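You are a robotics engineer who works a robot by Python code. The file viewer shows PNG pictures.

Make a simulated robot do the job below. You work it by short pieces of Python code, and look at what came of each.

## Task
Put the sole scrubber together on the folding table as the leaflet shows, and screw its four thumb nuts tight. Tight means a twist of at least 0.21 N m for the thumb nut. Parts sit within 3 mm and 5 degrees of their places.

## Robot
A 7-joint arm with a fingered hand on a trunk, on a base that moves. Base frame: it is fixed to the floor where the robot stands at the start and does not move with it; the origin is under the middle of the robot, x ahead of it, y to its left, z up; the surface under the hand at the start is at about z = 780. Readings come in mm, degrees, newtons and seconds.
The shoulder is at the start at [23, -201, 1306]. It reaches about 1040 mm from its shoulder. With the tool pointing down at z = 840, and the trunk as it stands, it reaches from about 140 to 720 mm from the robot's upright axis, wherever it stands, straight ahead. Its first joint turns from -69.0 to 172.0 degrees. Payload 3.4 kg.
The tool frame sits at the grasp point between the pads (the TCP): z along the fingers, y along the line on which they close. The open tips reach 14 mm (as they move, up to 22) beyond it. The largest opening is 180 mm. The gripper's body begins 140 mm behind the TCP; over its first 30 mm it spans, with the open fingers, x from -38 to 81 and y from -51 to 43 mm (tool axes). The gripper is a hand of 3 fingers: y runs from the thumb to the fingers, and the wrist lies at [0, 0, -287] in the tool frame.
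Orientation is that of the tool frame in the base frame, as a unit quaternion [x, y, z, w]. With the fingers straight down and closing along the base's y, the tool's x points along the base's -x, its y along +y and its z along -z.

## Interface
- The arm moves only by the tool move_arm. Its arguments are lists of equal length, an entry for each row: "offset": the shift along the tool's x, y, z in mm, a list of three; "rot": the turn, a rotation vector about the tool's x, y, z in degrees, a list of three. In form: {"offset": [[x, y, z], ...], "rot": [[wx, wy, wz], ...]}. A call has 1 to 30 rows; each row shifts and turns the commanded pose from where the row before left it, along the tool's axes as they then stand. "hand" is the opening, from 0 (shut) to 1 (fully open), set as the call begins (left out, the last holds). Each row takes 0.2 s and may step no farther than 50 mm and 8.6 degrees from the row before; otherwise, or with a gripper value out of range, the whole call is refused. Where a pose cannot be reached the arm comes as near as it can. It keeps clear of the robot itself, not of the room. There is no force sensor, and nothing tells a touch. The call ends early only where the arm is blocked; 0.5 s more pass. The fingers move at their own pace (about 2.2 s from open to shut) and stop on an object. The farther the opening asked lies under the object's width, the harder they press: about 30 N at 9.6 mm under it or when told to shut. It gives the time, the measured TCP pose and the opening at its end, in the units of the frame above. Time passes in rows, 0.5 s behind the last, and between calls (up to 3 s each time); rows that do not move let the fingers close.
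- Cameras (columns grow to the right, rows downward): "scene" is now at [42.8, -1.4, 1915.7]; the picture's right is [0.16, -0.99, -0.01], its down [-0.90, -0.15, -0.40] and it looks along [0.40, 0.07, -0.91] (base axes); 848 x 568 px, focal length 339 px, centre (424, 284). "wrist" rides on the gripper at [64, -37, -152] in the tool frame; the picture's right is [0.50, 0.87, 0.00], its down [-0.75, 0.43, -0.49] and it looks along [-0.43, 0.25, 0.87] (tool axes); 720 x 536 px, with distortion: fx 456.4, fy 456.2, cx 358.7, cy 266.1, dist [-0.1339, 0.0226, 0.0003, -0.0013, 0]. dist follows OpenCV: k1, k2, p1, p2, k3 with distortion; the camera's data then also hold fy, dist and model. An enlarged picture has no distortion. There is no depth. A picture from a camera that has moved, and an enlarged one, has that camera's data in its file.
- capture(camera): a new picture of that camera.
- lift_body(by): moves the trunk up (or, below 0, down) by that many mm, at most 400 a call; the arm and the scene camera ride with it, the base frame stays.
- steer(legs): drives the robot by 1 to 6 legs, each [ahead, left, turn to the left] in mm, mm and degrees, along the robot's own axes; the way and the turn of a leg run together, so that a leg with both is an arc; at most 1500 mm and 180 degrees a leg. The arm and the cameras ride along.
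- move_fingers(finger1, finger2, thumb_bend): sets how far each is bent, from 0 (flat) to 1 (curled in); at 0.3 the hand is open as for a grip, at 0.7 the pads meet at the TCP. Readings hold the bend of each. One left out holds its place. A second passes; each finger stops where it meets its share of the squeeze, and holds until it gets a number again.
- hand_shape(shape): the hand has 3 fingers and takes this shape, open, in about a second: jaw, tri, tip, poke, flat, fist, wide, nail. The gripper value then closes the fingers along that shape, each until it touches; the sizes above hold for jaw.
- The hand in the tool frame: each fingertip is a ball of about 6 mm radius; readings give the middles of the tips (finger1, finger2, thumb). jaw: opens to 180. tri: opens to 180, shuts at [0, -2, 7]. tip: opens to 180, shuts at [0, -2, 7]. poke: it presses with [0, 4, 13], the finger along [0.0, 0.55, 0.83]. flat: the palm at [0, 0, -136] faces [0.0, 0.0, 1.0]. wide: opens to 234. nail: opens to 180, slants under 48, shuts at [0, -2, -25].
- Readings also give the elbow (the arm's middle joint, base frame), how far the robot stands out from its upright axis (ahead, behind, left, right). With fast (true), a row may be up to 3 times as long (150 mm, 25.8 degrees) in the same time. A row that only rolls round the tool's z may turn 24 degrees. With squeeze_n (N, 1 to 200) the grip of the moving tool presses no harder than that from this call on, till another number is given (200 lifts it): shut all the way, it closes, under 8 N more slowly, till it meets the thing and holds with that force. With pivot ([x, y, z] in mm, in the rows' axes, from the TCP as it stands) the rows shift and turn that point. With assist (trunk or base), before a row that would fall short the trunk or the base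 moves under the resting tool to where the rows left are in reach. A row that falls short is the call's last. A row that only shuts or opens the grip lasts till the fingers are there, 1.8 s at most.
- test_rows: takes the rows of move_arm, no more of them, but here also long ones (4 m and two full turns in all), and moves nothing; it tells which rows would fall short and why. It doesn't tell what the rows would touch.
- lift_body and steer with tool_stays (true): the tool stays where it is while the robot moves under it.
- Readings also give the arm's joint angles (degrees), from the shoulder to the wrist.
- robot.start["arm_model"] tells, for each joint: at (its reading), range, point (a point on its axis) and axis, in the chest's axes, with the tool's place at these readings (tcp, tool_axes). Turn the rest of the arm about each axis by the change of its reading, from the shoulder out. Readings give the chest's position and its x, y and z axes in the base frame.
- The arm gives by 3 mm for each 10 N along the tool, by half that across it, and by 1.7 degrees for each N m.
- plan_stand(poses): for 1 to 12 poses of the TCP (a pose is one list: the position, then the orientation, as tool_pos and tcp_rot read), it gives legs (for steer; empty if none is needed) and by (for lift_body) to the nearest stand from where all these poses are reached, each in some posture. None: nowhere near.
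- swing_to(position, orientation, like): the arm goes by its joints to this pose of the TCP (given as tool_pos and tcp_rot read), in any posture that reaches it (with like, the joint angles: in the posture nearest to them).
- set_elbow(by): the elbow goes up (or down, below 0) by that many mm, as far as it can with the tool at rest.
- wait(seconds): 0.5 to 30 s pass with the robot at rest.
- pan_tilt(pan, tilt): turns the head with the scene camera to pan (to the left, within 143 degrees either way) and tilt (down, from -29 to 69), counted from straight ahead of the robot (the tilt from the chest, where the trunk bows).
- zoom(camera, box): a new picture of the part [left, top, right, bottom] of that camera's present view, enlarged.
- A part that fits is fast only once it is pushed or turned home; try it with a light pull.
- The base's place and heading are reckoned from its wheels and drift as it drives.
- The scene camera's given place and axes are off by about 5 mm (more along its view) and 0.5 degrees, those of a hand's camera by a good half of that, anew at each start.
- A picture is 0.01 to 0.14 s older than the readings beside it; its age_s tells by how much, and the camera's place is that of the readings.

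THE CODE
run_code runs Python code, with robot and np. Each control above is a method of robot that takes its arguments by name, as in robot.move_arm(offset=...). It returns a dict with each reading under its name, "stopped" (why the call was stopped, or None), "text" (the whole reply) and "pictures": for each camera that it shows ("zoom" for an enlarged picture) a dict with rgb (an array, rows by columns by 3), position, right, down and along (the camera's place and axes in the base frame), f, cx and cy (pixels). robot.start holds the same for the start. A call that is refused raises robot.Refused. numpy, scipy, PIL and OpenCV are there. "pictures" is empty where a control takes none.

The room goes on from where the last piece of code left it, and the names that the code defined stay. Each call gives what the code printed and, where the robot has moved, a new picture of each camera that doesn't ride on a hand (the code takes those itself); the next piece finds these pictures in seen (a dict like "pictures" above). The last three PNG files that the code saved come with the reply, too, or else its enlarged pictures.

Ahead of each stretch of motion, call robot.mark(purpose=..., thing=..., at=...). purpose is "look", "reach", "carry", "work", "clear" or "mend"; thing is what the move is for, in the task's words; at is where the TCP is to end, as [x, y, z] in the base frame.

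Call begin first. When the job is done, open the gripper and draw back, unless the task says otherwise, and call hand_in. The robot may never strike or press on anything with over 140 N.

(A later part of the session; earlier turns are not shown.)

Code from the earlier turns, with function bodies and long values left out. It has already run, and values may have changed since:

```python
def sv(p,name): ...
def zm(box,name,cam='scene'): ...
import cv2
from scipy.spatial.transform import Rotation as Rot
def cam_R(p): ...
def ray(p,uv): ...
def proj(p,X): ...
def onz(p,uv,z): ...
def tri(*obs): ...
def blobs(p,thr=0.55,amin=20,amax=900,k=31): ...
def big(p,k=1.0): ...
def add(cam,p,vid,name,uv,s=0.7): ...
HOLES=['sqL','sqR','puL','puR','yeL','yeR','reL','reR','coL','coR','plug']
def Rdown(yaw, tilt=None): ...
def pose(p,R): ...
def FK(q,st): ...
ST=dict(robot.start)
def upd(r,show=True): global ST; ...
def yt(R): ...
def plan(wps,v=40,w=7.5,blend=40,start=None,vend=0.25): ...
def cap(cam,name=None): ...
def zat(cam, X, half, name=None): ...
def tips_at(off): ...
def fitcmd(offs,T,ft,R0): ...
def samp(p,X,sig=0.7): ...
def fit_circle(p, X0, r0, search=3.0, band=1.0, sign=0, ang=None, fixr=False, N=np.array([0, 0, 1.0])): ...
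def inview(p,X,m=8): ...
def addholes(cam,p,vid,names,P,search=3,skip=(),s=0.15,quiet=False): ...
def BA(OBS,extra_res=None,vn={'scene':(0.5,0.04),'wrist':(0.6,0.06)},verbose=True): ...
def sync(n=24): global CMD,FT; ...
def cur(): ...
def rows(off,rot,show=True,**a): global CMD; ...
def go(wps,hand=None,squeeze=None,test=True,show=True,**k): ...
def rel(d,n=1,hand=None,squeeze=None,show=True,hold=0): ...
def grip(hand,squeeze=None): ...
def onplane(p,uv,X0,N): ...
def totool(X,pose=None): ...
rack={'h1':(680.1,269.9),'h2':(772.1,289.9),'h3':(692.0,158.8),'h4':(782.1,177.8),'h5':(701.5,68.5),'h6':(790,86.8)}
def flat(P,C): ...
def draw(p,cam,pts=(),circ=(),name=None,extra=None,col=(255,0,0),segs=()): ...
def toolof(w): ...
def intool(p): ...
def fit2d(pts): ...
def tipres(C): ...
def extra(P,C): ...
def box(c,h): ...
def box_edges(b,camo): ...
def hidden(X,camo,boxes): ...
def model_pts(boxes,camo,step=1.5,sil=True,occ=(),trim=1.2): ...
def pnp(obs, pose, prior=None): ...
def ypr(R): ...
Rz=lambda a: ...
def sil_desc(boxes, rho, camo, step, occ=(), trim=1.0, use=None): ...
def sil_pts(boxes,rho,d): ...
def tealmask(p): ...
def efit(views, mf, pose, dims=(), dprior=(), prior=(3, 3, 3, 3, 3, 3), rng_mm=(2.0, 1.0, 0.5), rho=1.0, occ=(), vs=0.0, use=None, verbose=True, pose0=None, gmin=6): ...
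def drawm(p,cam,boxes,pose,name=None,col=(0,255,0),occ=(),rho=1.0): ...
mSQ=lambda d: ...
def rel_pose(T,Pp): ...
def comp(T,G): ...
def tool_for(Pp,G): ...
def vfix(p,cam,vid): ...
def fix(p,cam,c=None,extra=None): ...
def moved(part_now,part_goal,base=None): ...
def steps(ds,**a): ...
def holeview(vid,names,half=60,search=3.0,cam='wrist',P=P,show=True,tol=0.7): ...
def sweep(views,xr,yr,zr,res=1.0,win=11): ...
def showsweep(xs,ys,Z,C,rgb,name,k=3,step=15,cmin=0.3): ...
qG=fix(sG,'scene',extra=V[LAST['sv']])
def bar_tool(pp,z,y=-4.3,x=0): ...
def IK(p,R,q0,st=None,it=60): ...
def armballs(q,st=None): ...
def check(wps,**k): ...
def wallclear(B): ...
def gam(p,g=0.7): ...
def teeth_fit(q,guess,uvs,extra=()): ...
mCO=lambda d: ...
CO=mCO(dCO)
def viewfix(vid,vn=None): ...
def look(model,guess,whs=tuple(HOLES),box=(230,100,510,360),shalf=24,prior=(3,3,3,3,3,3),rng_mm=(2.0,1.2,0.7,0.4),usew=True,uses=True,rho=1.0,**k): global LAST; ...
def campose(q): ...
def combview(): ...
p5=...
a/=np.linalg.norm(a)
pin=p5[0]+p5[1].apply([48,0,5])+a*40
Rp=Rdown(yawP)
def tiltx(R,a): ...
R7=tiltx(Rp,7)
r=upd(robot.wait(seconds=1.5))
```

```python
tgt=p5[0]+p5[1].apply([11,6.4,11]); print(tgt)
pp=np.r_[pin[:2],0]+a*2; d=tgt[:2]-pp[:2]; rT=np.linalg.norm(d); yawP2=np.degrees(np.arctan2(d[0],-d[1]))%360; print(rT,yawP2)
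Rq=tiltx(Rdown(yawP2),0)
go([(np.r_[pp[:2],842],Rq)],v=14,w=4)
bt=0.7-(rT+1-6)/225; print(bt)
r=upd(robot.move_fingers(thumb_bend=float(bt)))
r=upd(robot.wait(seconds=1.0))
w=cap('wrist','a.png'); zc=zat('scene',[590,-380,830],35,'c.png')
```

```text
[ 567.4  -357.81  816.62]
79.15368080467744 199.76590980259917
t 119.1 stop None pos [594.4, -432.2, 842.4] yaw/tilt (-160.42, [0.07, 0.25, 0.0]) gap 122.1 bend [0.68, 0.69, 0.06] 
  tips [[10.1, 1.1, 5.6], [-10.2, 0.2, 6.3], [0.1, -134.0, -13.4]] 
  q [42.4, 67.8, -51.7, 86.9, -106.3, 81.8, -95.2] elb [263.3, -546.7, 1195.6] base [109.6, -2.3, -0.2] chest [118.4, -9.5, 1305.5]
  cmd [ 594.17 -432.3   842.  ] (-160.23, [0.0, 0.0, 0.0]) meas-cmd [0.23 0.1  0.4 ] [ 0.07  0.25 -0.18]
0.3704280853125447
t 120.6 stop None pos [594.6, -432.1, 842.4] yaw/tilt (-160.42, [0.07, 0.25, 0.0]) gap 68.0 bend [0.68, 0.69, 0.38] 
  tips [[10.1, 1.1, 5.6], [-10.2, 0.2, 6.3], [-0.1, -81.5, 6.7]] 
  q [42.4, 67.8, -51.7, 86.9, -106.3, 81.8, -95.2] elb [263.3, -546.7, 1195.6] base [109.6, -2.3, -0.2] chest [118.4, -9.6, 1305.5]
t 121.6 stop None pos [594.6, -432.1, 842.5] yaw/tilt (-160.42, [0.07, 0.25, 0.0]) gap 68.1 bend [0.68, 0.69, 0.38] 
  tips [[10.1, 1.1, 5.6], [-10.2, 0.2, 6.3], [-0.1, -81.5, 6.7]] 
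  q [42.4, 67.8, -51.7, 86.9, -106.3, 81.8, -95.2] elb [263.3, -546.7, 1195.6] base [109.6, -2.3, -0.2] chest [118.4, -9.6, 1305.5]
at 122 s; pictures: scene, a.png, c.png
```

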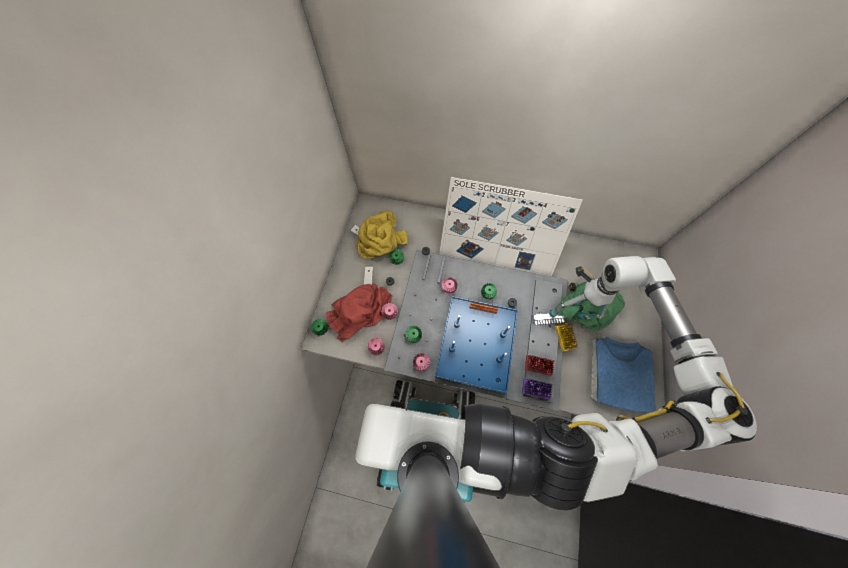

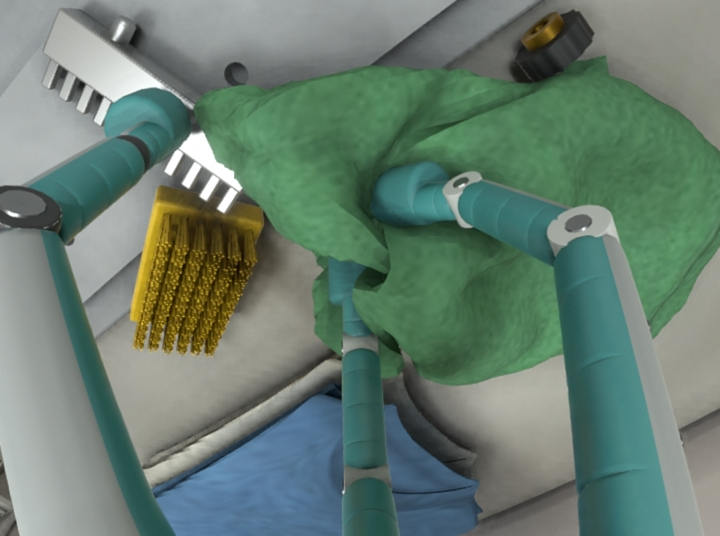

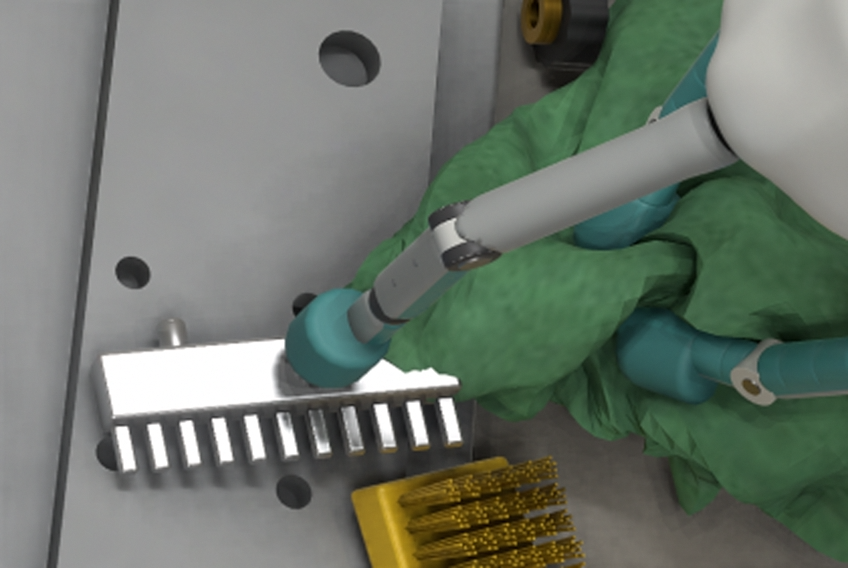

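```python
p,R=cur(); th=np.array([0,-81.5,6.7]); X=p+R.apply(th)
R10=tiltx(R,-10); Xn=X.copy(); Xn[2]=822.6-10
robot.mark(purpose='mend',thing='grey comb',at=(Xn-R10.apply(th)).tolist())
go([(Xn-R10.apply(th),R10)],v=6,w=3.5,squeeze=30)
zb=zat('scene',[590,-380,830],35,'b.png')
r=upd(robot.move_fingers(thumb_bend=0.15))
r=upd(robot.wait(seconds=0.6))
w=cap('wrist','a.png'); zc=zat('scene',[590,-380,830],35,'c.png')
```

```text
t 123.4 stop None pos [593.8, -424.3, 842.0] yaw/tilt (-160.04, [-6.61, -2.79, -0.0]) gap 66.8 bend [0.69, 0.69, 0.37] 
  tips [[10.1, 1.1, 5.6], [-10.2, 0.2, 6.3], [0.4, -80.5, 6.9]] 
  q [43.1, 67.3, -53.4, 93.1, -114.6, 82.5, -87.7] elb [266.8, -546.6, 1192.0] base [109.5, -2.3, -0.2] chest [116.6, -3.8, 1306.4]
  cmd [ 593.35 -430.04  833.35] (-160.23, [-9.41, -3.38, -0.0]) meas-cmd [0.45 5.74 8.65] [2.79 0.62 0.23]
t 125.8 stop None pos [593.6, -427.8, 840.7] yaw/tilt (-160.15, [-7.18, -2.89, -0.0]) gap 93.2 bend [0.69, 0.69, 0.12] 
  tips [[10.1, 1.1, 5.6], [-10.2, 0.2, 6.3], [-0.2, -106.6, 4.5]] 
  q [43.2, 67.2, -53.5, 93.2, -115.3, 82.7, -87.5] elb [266.2, -544.3, 1192.7] base [109.6, -2.2, -0.2] chest [116.3, -6.0, 1306.8]
t 126.5 stop None pos [595.0, -430.9, 835.6] yaw/tilt (-160.24, [-8.52, -3.23, -0.0]) gap 112.0 bend [0.69, 0.69, 0.14] 
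  tips [[10.1, 1.1, 5.6], [-10.2, 0.2, 6.3], [0.0, -125.1, -6.8]] 
  q [43.1, 67.1, -54.0, 93.8, -117.0, 82.8, -86.2] elb [266.2, -544.6, 1191.6] base [109.5, -2.3, -0.2] chest [117.6, -7.5, 1305.3]
at 127 s; pictures: scene, b.png, a.png, c.png
```

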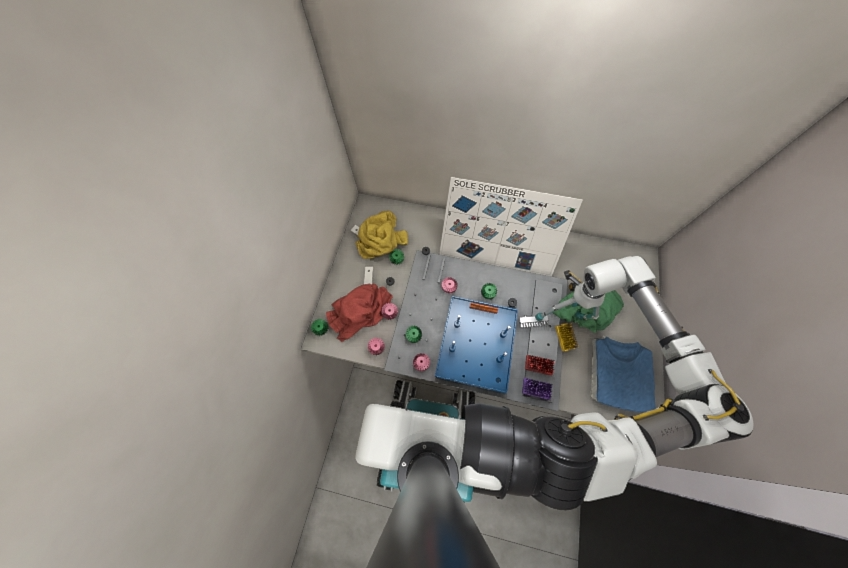

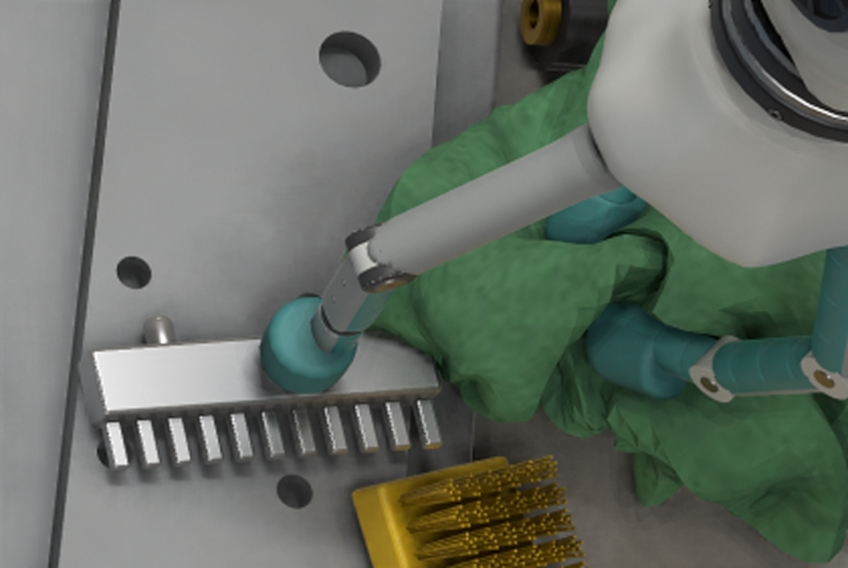

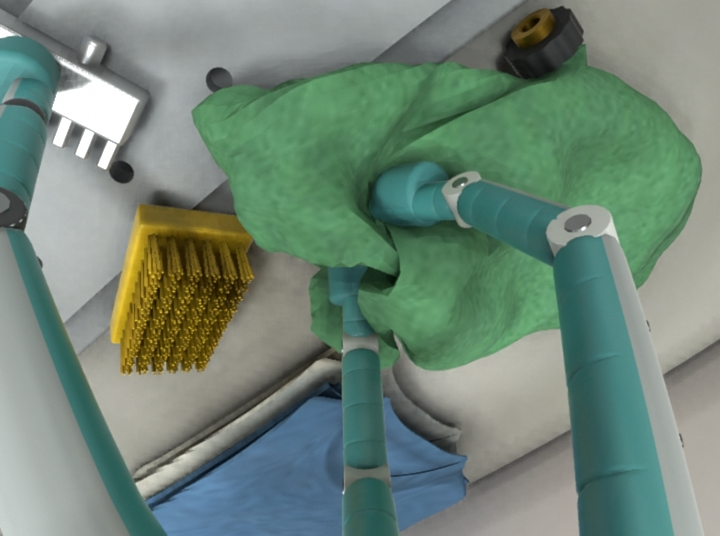

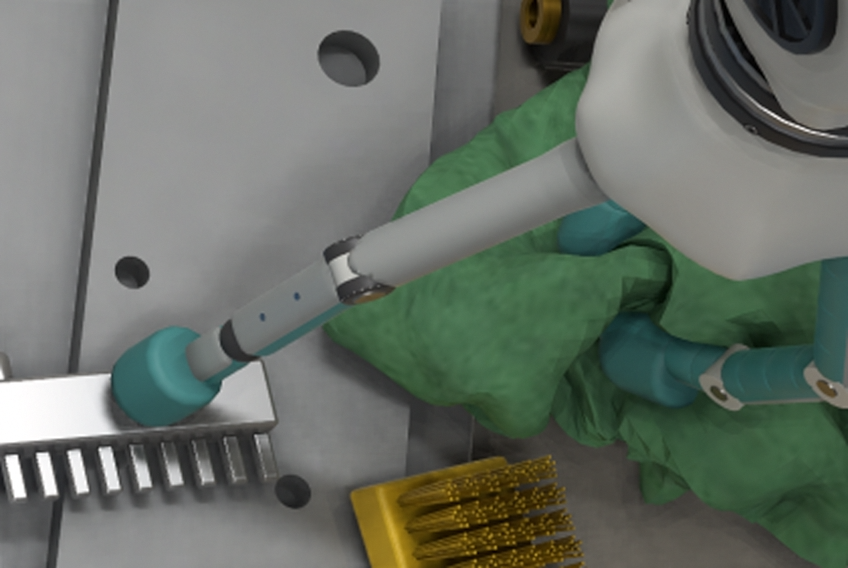

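```python
def cmask(p,kind):
    f=cv2.GaussianBlur(p['rgb'],(0,0),1).astype(float)+1; r,g,b=f[...,0],f[...,1],f[...,2]
    m={'green':(g>1.2*r)&(g>1.15*b),'red':(r>1.6*g)&(r>1.6*b),'yellow':(r>1.8*b)&(g>1.5*b)&(r<1.5*g)}[kind]
    m=cv2.morphologyEx(m.astype(np.uint8),cv2.MORPH_CLOSE,np.ones((5,5))); n,l,s,c=cv2.connectedComponentsWithStats(m); i=1+s[1:,4].argmax(); return l==i
def cloth_c(q,kind,z=808):
    m=cmask(q,kind); v,u=np.nonzero(m[::4,::4]); X=np.array([onz(q,(4*a,4*b),z) for a,b in zip(u[::3],v[::3])]); return X.mean(0),X.min(0),X.max(0)
GREEN0=cloth_c(qG,'green'); print(GREEN0)
R1=Rdown(170,[-14,-12,0]); print(R1.apply([0,0,-287]))
p,R=cur()
wp=[(p+[0,-2,22],R),(np.array([612,-490,960.]),Rdown(190)),(np.array([755,-600,1075.]),R1)]
wp2=[(np.array([735,-590,960.]),R1),(np.array([672,-560,850.]),Rdown(200,[-10,-5,0]))]
check(wp,v=30,blend=25); check(wp+wp2,v=30,blend=25)
```

```text
(array([ 736.91, -583.44,  808.  ]), array([ 623.26, -691.26,  808.  ]), array([ 856.  , -473.14,  808.  ]))
[-59.08  68.92 272.27]
rows 15 q end [  73.   59.  -46.   60. -126.   95.  -90.] err 0.1 clear {'right': (84, 'elbow'), 'left': (714, 'upper'), 'far': (113, 'cam'), 'table': (190, 'hand')} | every row is in reach
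rows 22 q end [  50.   64.  -51.   68. -116.   79. -110.] err 0.1 clear {'right': (84, 'elbow'), 'left': (715, 'upper'), 'far': (117, 'cam'), 'table': (190, 'hand')} | every row is in reach
at 127 s; pictures: scene
```

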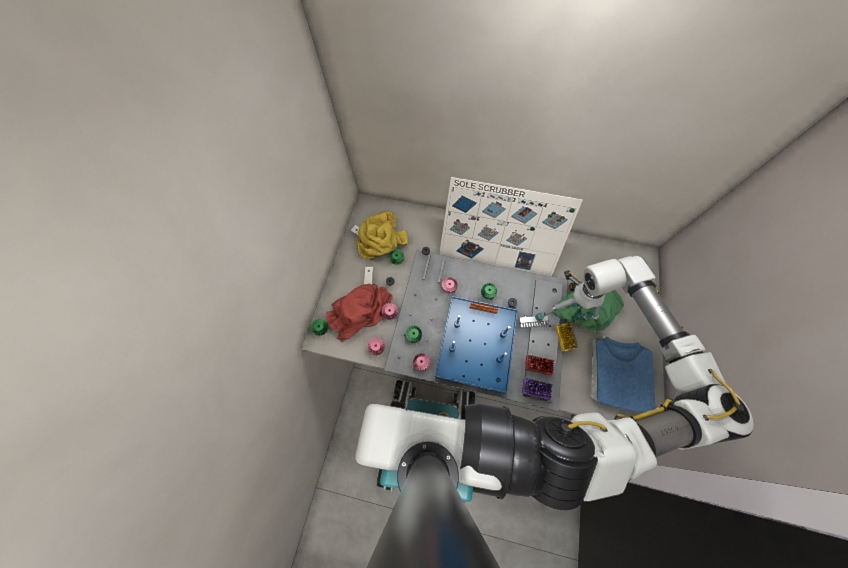

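```python
robot.mark(purpose='mend',thing='green shirt',at=[672,-560,850])
go(wp,v=30,blend=25,squeeze=20)
w=cap('wrist','a.png'); zc=zat('scene',[680,-500,860],75,'c.png')
```

```text
t 131.1 stop None pos [755.7, -598.7, 1074.9] yaw/tilt (170.0, [-14.0, -12.06, -0.0]) gap 113.4 bend [0.69, 0.69, 0.22] 
  tips [[11.1, -0.9, 5.5], [-10.0, 2.0, 7.0], [0.3, -127.5, -10.0]] 
  q [72.7, 59.6, -46.4, 61.1, -125.4, 95.3, -88.6] elb [343.1, -521.2, 1260.7] base [109.6, -2.3, -0.2] chest [120.0, -8.2, 1306.2]
  cmd [ 755. -600. 1075.] (170.0, [-14.0, -12.0, -0.0]) meas-cmd [ 0.7  1.3 -0.1] [ 0.   -0.06  0.01]
at 132 s; pictures: scene, a.png, c.png
```

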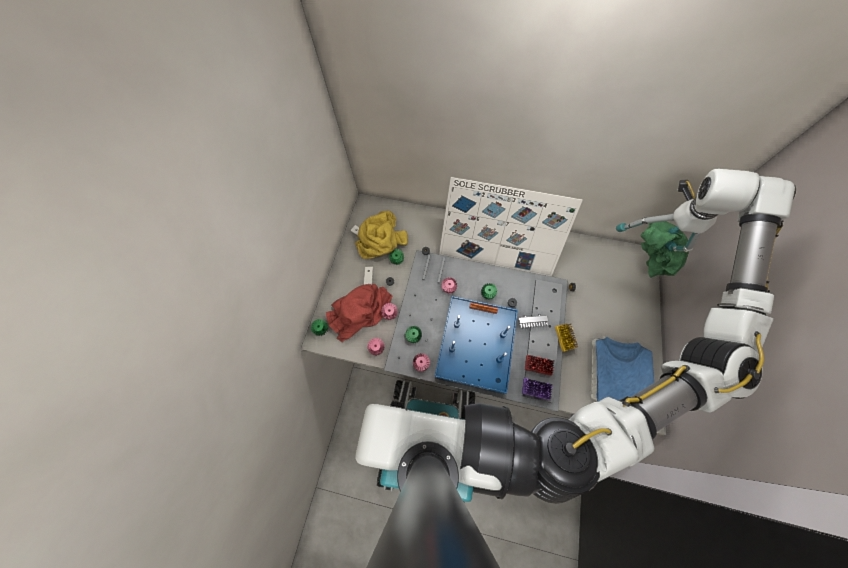

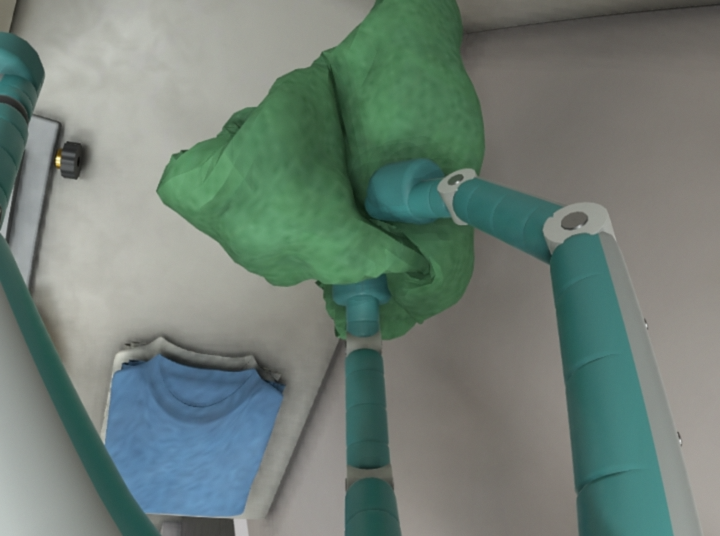

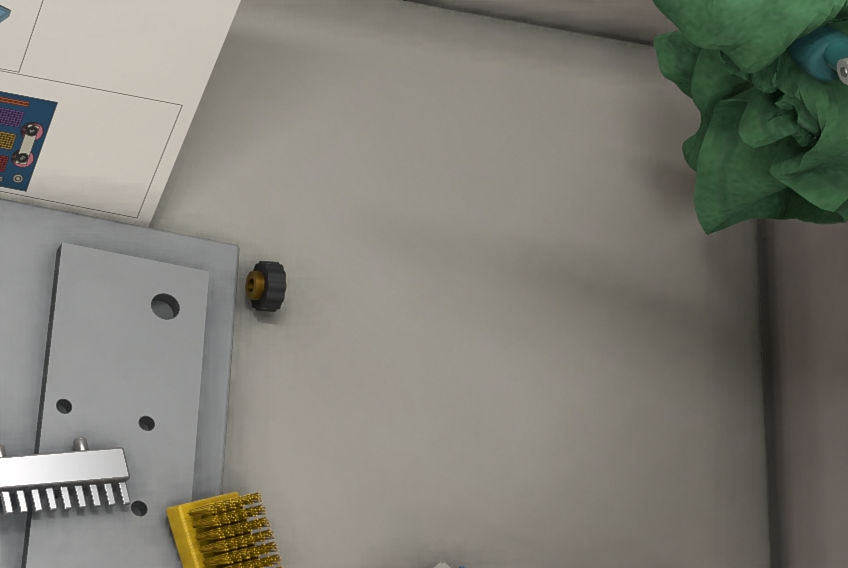

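```python
wp2=[(np.array([733,-582,930.]),Rdown(222,[-10,-6,0])),(np.array([716,-574,838.]),Rdown(228,[-8,-4,0]))]
check(wp2,v=28,blend=25)
robot.mark(purpose='mend',thing='green shirt',at=[716,-574,838])
go(wp2,v=28,blend=25)
w=cap('wrist','a.png'); zc=zat('scene',[730,-580,820],62,'c.png'); print(cloth_c(fix(zc,'scene'),'green'))
```

```text
rows 13 q end [  56.   56.  -53.   52. -116.   78. -146.] err 0.1 clear {'right': (109, 'wrist'), 'left': (711, 'upper'), 'far': (115, 'cam'), 'table': (182, 'hand')} | every row is in reach
t 135.5 stop None pos [714.2, -573.1, 839.2] yaw/tilt (-132.17, [-8.0, -4.05, -0.0]) gap 116.5 bend [0.69, 0.69, 0.22] 
  tips [[9.3, 1.6, 6.3], [-10.4, -1.8, 4.5], [0.3, -127.5, -10.0]] 
  q [56.2, 56.2, -54.5, 52.1, -115.8, 77.9, -145.4] elb [339.5, -508.8, 1188.8] base [109.6, -2.3, -0.2] chest [119.8, -8.1, 1306.3]
  cmd [ 716. -574.  838.] (-132.0, [-8.0, -4.0, -0.0]) meas-cmd [-1.8  0.9  1.2] [ 0.02 -0.07 -0.16]
(array([ 763.1 , -545.28,  808.  ]), array([ 682.27, -586.84,  808.  ]), array([ 845.47, -512.98,  808.  ]))
at 136 s; pictures: scene, a.png, c.png
```

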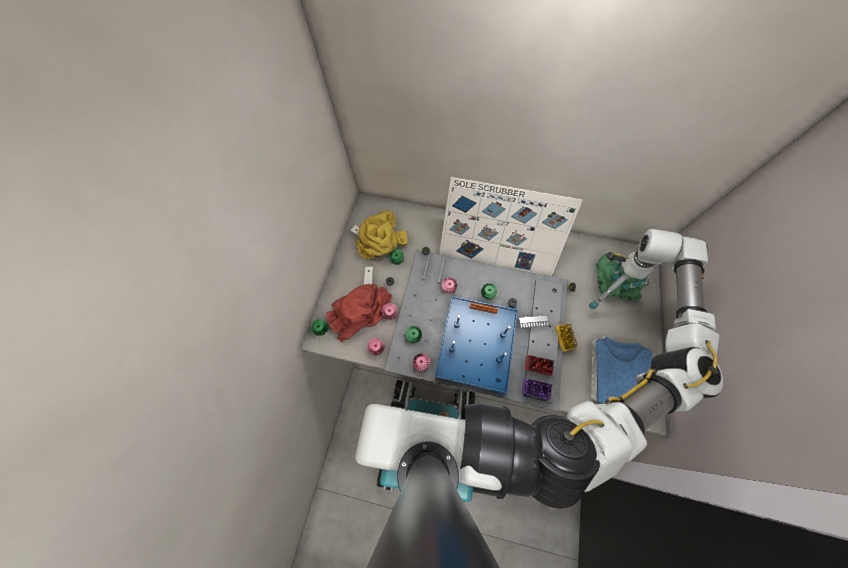

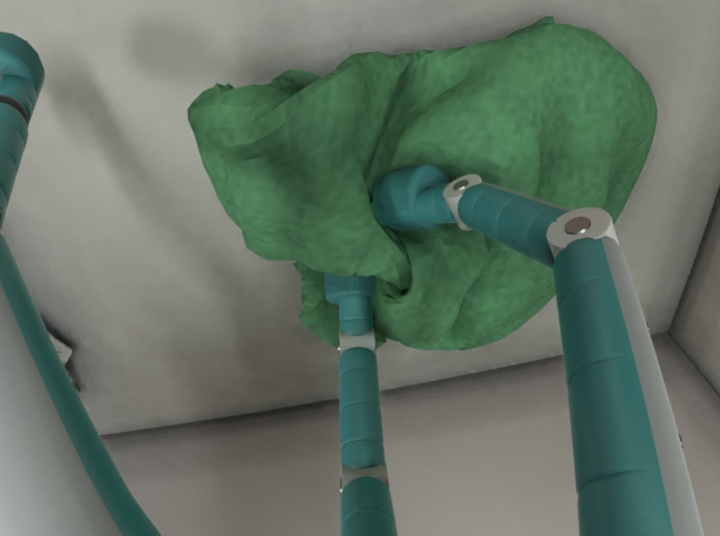

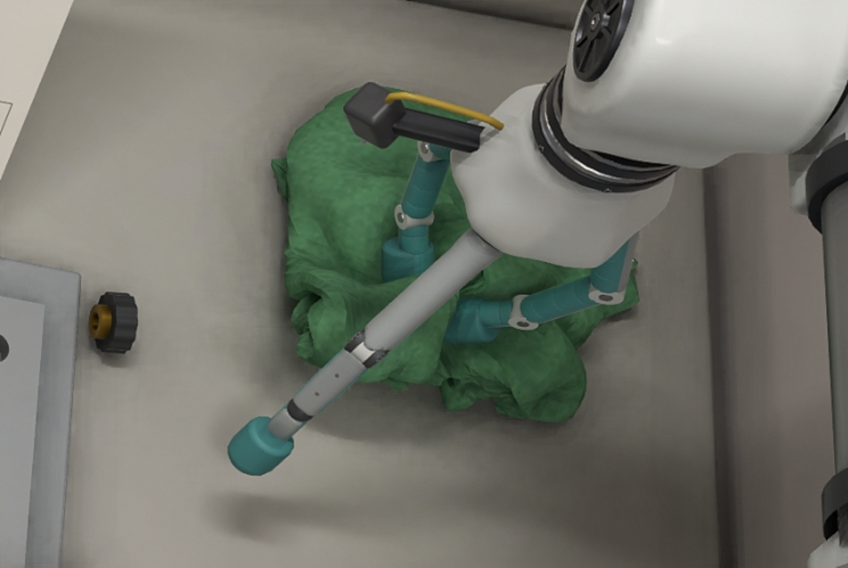

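```python
robot.mark(purpose='clear',thing='green shirt',at=[680,-520,940])
r=upd(robot.move_fingers(finger1=0.41,finger2=0.41),False)
p,R=cur()
go([(p+[0,0,85],R),(np.array([640,-460,945.]),Rdown(170))],v=35,w=8.3,blend=25)
r=upd(robot.move_fingers(thumb_bend=1.0),False)
robot.mark(purpose='reach',thing='grey comb',at=[560,-298,830])
wp=[(np.array([545,-305,905.]),Rdown(105,[0,0,0]))]
go(wp,v=30,w=8.3)
w=cap('wrist','a.png'); zc=zat('scene',[730,-580,820],62,'c.png'); print(cloth_c(fix(zc,'scene'),'green')); zb=zat('scene',[550,-300,860],36,'b.png')
```

```text
t 140.9 stop None pos [639.6, -458.8, 944.4] yaw/tilt (169.79, [-0.1, 0.12, 0.0]) gap 161.1 bend [0.41, 0.41, 0.22] 
  tips [[62.0, 36.7, 7.6], [-62.2, 36.3, 6.5], [0.3, -127.5, -10.0]] 
  q [54.2, 65.8, -48.8, 80.7, -105.6, 94.7, -70.9] elb [292.5, -539.7, 1218.2] base [109.5, -2.3, -0.2] chest [119.4, -7.4, 1306.4]
  cmd [ 640. -460.  945.] (170.0, [0.0, 0.0, 0.0]) meas-cmd [-0.4  1.2 -0.6] [-0.1   0.12 -0.21]
t 145.4 stop None pos [544.5, -303.8, 905.2] yaw/tilt (105.21, [0.0, 0.0, 0.0]) gap 63.2 bend [0.41, 0.41, 1.0] 
  tips [[62.0, 36.7, 7.6], [-62.2, 36.3, 6.5], [-0.4, 53.8, -38.3]] 
  q [42.1, 64.0, -46.3, 108.9, -109.2, 94.5, 21.1] elb [277.2, -534.9, 1179.6] base [109.6, -2.3, -0.2] chest [118.9, -7.4, 1306.1]
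  cmd [ 545. -305.  905.] (105.0, [0.0, 0.0, 0.0]) meas-cmd [-0.5  1.2  0.2] [0.   0.   0.21]
(array([ 683.34, -534.83,  808.  ]), array([ 657.62, -582.37,  808.  ]), array([ 719.35, -498.95,  808.  ]))
at 145 s; pictures: scene, a.png, c.png, b.png
```

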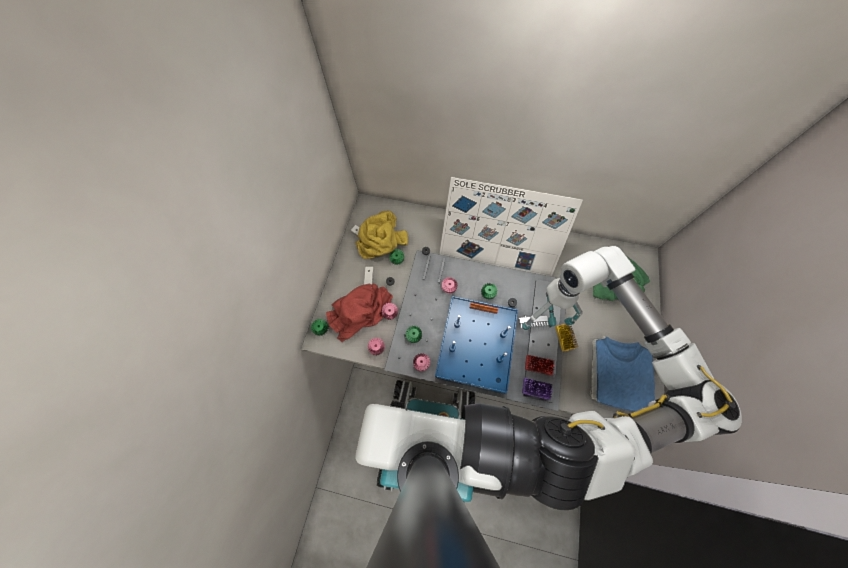

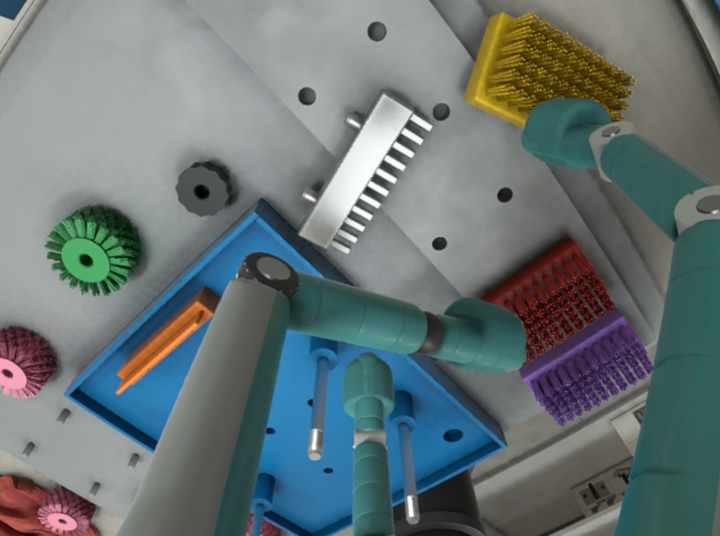

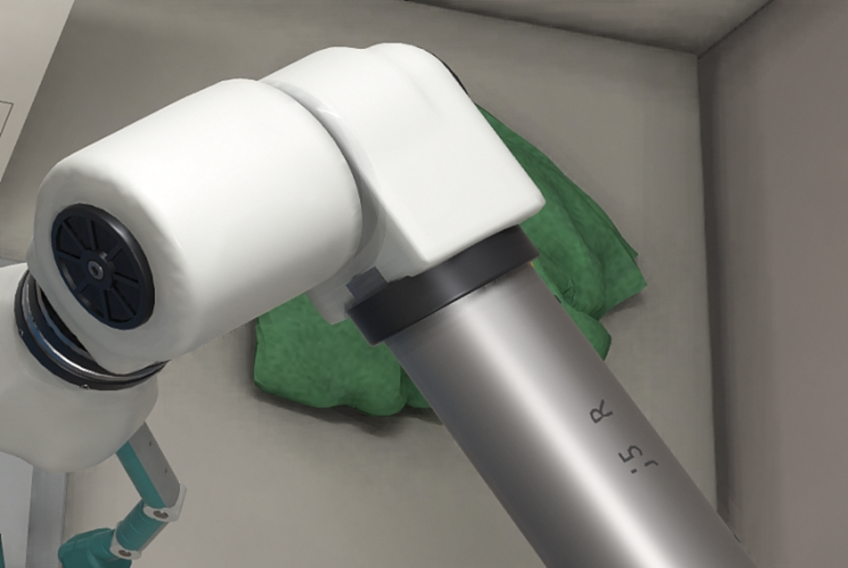

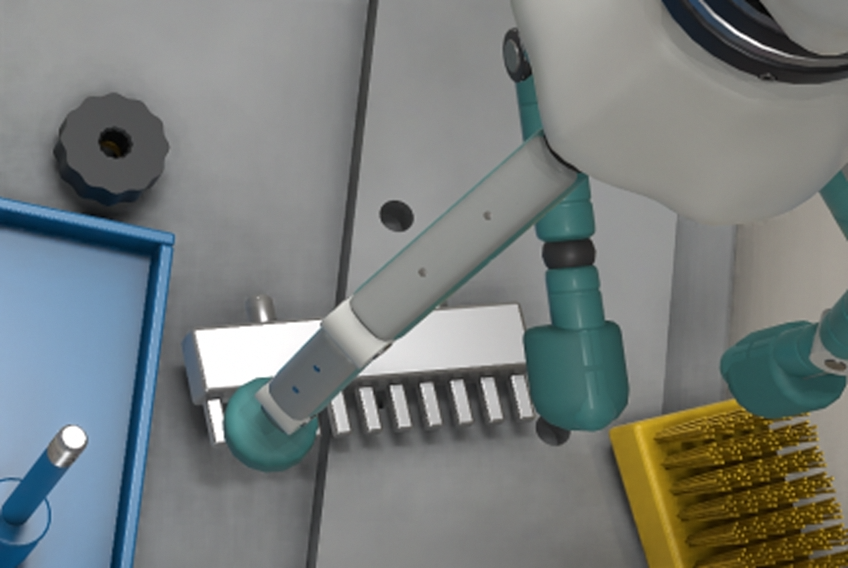

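```python
import inspect
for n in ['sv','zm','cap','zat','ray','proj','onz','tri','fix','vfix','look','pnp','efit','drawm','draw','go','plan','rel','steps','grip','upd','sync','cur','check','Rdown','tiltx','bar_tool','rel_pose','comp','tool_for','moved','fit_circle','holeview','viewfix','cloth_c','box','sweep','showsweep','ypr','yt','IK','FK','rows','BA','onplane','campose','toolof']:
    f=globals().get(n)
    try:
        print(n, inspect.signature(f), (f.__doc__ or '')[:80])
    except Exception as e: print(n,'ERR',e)
print(CMD)
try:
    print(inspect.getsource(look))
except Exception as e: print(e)
w=robot.capture(camera='wrist'); s=robot.capture(camera='scene')
from PIL import Image
Image.fromarray(w['pictures']['wrist']['rgb']).save('a.png')
Image.fromarray(s['pictures']['scene']['rgb']).resize((1272,852)).save('b.png')
print(w['text'])
```

```text
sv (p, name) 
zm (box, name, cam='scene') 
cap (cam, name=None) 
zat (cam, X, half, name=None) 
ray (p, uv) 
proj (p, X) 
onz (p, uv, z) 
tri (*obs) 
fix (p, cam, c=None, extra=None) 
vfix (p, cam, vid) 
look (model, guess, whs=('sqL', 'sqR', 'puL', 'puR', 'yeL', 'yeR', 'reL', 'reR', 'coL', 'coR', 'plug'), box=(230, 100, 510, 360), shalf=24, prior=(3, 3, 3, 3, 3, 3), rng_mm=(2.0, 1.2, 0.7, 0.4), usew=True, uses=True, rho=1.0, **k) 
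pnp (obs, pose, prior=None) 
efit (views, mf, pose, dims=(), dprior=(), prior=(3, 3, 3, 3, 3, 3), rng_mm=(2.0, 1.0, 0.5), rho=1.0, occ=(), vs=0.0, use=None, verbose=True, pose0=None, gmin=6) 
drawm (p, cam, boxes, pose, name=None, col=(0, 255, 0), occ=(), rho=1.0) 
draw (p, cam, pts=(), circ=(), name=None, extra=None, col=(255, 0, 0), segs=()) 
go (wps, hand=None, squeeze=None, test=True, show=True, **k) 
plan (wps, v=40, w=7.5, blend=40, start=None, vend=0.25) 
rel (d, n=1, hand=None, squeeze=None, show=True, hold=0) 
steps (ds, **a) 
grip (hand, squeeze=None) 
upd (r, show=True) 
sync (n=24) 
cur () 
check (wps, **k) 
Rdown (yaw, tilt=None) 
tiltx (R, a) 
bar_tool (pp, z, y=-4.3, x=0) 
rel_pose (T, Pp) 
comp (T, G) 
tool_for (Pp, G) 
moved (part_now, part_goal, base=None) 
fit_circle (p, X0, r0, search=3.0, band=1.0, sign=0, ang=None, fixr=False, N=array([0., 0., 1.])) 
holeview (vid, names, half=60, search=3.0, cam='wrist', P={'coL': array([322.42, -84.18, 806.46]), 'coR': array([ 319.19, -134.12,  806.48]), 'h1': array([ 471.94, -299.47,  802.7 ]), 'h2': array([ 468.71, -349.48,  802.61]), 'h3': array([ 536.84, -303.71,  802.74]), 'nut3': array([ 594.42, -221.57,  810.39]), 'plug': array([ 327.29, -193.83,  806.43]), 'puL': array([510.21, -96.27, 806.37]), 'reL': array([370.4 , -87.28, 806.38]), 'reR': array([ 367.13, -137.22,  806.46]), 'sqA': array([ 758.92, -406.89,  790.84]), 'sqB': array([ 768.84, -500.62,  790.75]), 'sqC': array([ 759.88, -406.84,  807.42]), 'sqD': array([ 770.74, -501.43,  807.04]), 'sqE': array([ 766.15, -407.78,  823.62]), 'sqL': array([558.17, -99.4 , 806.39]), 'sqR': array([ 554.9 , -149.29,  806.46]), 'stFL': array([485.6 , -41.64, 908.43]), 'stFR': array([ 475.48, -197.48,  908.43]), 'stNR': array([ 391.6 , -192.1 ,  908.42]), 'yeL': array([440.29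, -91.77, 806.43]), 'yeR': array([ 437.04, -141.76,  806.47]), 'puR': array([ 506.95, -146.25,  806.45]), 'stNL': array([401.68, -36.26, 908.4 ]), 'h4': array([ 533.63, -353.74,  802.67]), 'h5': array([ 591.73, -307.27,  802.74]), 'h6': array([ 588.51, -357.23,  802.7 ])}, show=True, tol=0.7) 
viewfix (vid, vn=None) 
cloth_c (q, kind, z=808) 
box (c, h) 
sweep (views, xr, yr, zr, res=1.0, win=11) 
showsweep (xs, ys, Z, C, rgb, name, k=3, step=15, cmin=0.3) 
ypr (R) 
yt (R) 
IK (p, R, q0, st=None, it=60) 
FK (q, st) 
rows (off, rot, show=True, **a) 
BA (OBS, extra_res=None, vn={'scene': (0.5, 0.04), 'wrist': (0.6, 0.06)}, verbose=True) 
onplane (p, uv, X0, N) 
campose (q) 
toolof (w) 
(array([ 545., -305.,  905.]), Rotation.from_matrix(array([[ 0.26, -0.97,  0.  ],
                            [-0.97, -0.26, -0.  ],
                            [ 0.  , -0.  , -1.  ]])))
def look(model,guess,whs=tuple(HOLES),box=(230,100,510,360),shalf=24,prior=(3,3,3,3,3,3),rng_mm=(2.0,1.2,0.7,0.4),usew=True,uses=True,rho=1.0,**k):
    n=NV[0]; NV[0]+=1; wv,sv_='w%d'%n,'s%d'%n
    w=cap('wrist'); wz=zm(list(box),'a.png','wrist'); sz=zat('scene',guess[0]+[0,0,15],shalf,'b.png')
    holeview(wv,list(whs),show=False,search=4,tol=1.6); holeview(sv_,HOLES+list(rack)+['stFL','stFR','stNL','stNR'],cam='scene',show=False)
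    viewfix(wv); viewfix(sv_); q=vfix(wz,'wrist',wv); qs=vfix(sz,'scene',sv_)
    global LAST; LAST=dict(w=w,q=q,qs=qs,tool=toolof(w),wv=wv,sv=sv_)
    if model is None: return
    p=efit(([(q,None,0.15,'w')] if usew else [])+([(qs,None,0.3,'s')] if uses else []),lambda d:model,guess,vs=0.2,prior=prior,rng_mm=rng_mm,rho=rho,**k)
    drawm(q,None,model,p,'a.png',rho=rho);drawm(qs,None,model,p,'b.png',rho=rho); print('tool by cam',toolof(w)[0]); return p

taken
at 145 s; pictures: a.png, b.png
```

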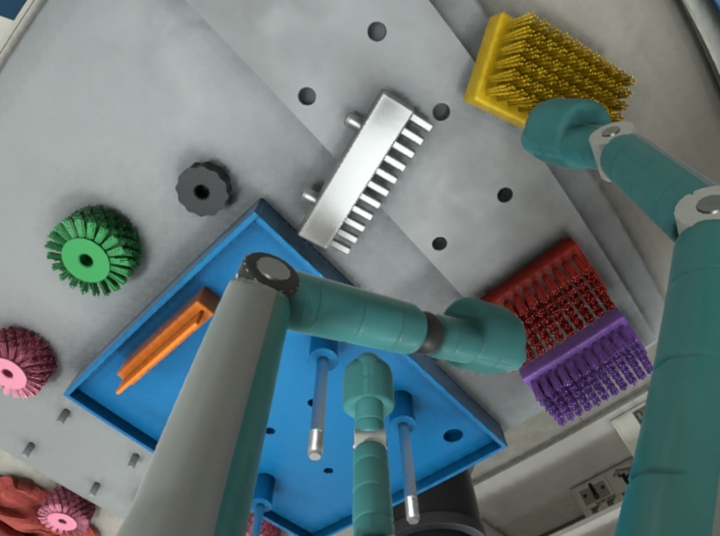

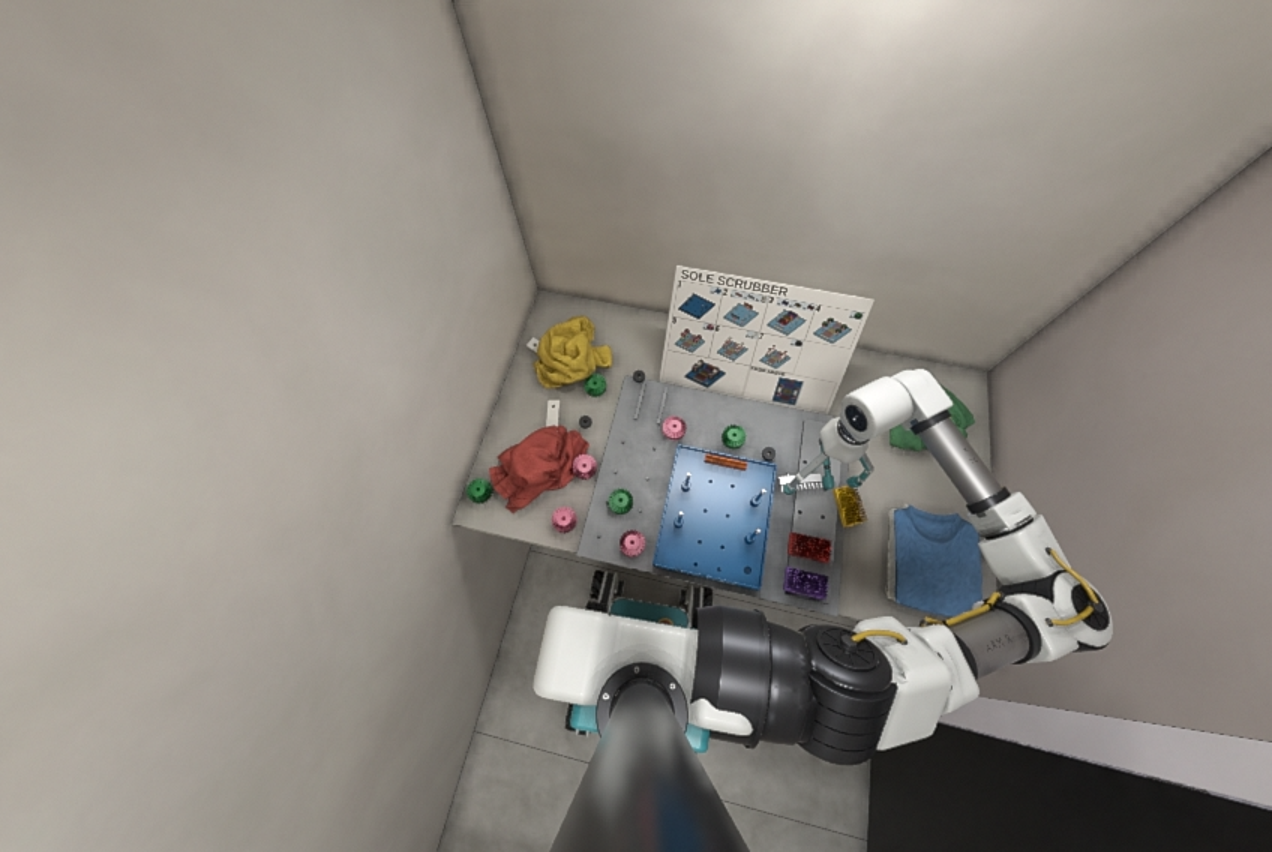

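```python
print(CO[-2:])
g0=(np.array([565.,-295,809]),Rz(-75)*Rot.from_euler('x',90,degrees=True))
print(g0[1].as_matrix())
look(None,g0,whs=tuple(HOLES)+tuple(rack),box=(270,70,470,270),shalf=20)
```

```text
[(array([35.24,  0.  , 26.81]), array([2.39, 1.89, 7.81])), (array([44.05,  0.  , 26.81]), array([2.39, 1.89, 7.81]))]
[[ 0.26  0.   -0.97]
 [-0.97  0.   -0.26]
 [ 0.    1.    0.  ]]
w15 8 [ 0.1  -0.65 -1.24 -0.07  0.03 -0.12] maxres 0.8
s15 16 [ 0.08  0.02  0.09 -0.01  0.01 -0.01] maxres 0.7
at 145 s; pictures: a.png, b.png
```

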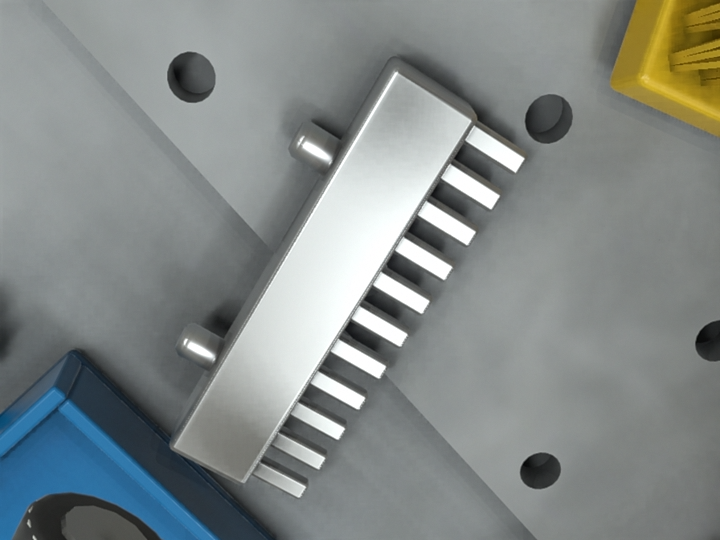

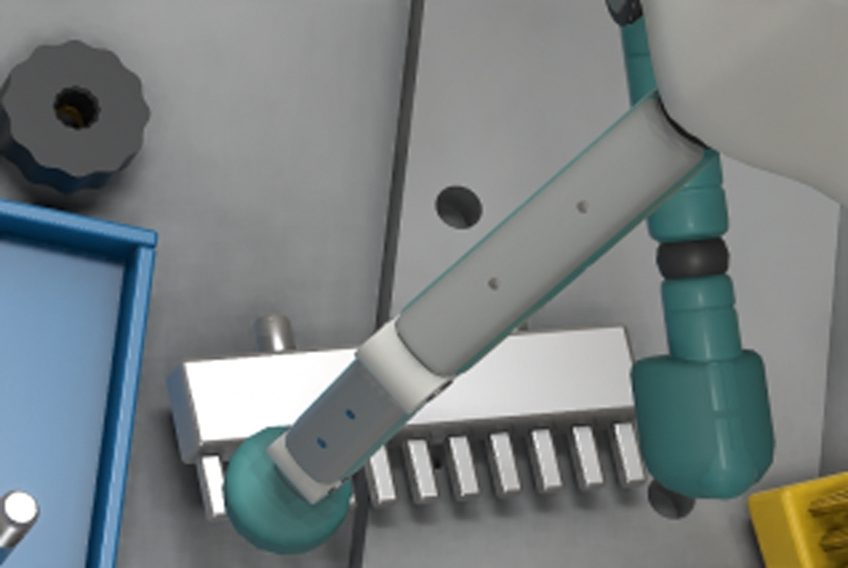

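```python
q,qs=LAST['q'],LAST['qs']
ob=[(q,None,[47.4,6.37,0.5],(397,70),2),(q,None,[47.4,6.37,19.5],(474,120),2),(q,None,[-47.4,6.37,0.5],(173,448),2),(q,None,[-47.4,6.37,19.5],(245,483),2),(q,None,[44.05,1.89,34.6],(521,165),2),(q,None,[-44.05,1.89,34.6],(303,491),2),
(qs,None,[-47.4,6.37,0.5],(185,363),3),(qs,None,[-47.4,6.37,19.5],(199,443),3),(qs,None,[47.4,6.37,0.5],(624,328),3),(qs,None,[44.05,1.89,34.6],(633,482),3)]
pc=pnp(ob,g0); print(pc[0],pc[1].as_matrix())
pc=efit([(q,None,0.15,'w'),(qs,None,0.3,'s')],lambda d:CO,pc,vs=0.2,prior=(1,1,1,1,1,1),rng_mm=(1.0,0.7,0.4))
print(pc[0],pc[1].as_matrix())
drawm(q,None,CO,pc,'a.png');drawm(qs,None,CO,pc,'b.png'); print(toolof(LAST['w'])[0])
for x in(-48,48): print(pc[0]+pc[1].apply([x,0,14]))
print(ST['tool_pos'],ST['bend'],ST['fingertips'])
```

```text
pnp res [-0.2 -1.   1.1 -0.6 -1.3  0.8 -0.5  0.5  0.5  0.2  1.4 -0.6 -1.2 -0.9 -0.9  1.8  0.1 -1.4 -0.2  1.9]
[ 555.05 -292.7   810.42] [[ 0.24 -0.09 -0.97]
 [-0.97 -0.02 -0.24]
 [ 0.    1.   -0.1 ]]
efit n [486, 304] med 0.46 pos [ 554.63 -293.06  809.75] (-76.63, [22.27, -90.01, 0.0]) sd [0.16 0.15 0.32 0.25 0.47 0.09] dims [] [] views [-0.24 -0.17 -0.03  0.22  0.15  0.  ]
[ 554.63 -293.06  809.75] [[ 0.24 -0.04 -0.97]
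 [-0.97 -0.02 -0.24]
 [-0.01  1.   -0.05]]
[ 543.3  -303.34  904.53]
[ 529.51 -249.83  809.52]
[ 552.6  -343.01  808.64]
[544.5, -303.8, 905.2] [0.41, 0.41, 1.0] [[62.0, 36.7, 7.6], [-62.2, 36.3, 6.5], [-0.4, 53.8, -38.3]]
at 145 s; pictures: a.png, b.png
```

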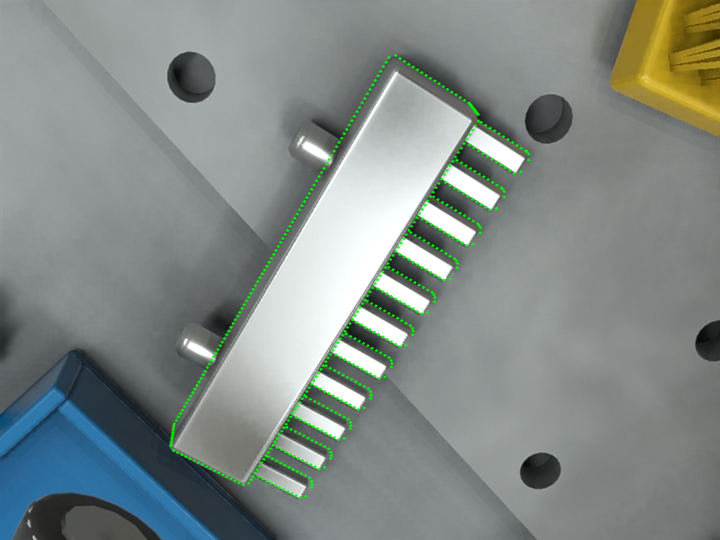

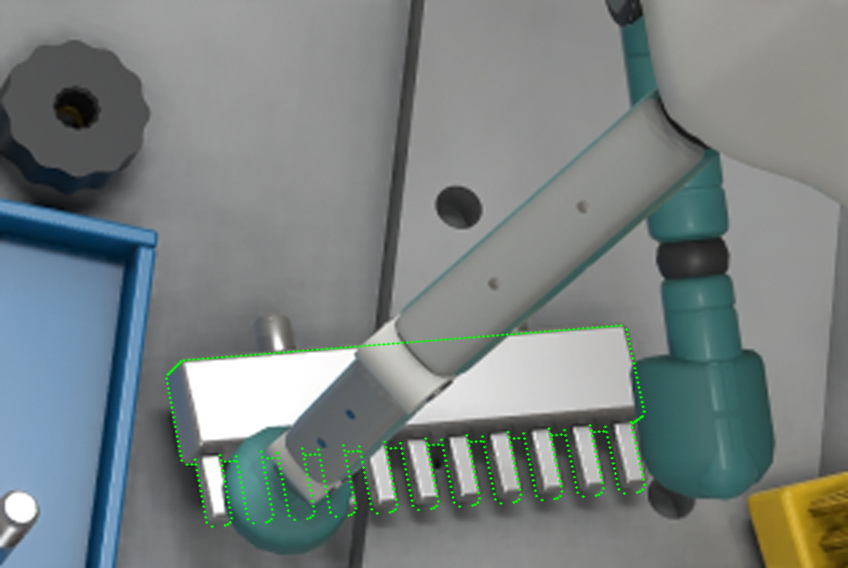

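```python
T=toolof(LAST['w'])
tips=np.array(ST['fingertips'])
w=cap('wrist')
z1=zm([500,60,700,210],'a.png','wrist'); z2=zm([300,280,560,475],'b.png','wrist')
for z,n in((z1,'a.png'),(z2,'b.png')):
    qq=fix(z,'wrist'); draw(qq,None,circ=[(T[0]+T[1].apply(t),6) for t in tips],name=n)
q,qs=LAST['q'],LAST['qs']
print('left edge',[onz(q,uv,802.7) for uv in [(40,10),(265,245),(390,378),(535,537)]])
print('left edge s',[onz(qs,uv,802.7) for uv in [(425,5),(392,315),(365,560)]])
print('right edge s',[onz(qs,uv,802.7) for uv in [(842,210),(822,470)]])
print('tray',[onz(qs,uv,815.5) for uv in [(158,236),(117,560)]])
print('yellow',[onz(qs,uv,815.5) for uv in [(750,495),(845,475),(765,565)]])
for j in robot.start['arm_model']['joints'] if 'joints' in robot.start['arm_model'] else []: print(j['range'])
print(robot.start['arm_model'].keys() if isinstance(robot.start['arm_model'],dict) else '')
zat('scene',np.array([600,-350,803.]),60,'c.png')
```

```text
left edge [array([ 621.52, -295.55,  802.7 ]), array([ 557.22, -292.74,  802.7 ]), array([ 515.2, -290.5,  802.7]), array([ 458.67, -286.67,  802.7 ])]
left edge s [array([ 638.  , -298.61,  802.7 ]), array([ 564.85, -294.13,  802.7 ]), array([ 509.4 , -290.55,  802.7 ])]
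right edge s [array([ 604.05, -389.02,  802.7 ]), array([ 544.4 , -385.16,  802.7 ])]
tray [array([ 570.11, -240.88,  815.5 ]), array([ 497.14, -236.3 ,  815.5 ])]
yellow [array([ 532.03, -365.99,  815.5 ]), array([ 539.54, -385.51,  815.5 ]), array([ 517.28, -369.23,  815.5 ])]
dict_keys(['at', 'range', 'point', 'axis', 'slides', 'tcp', 'tool_axes'])
at 145 s; pictures: a.png, b.png, c.png
```

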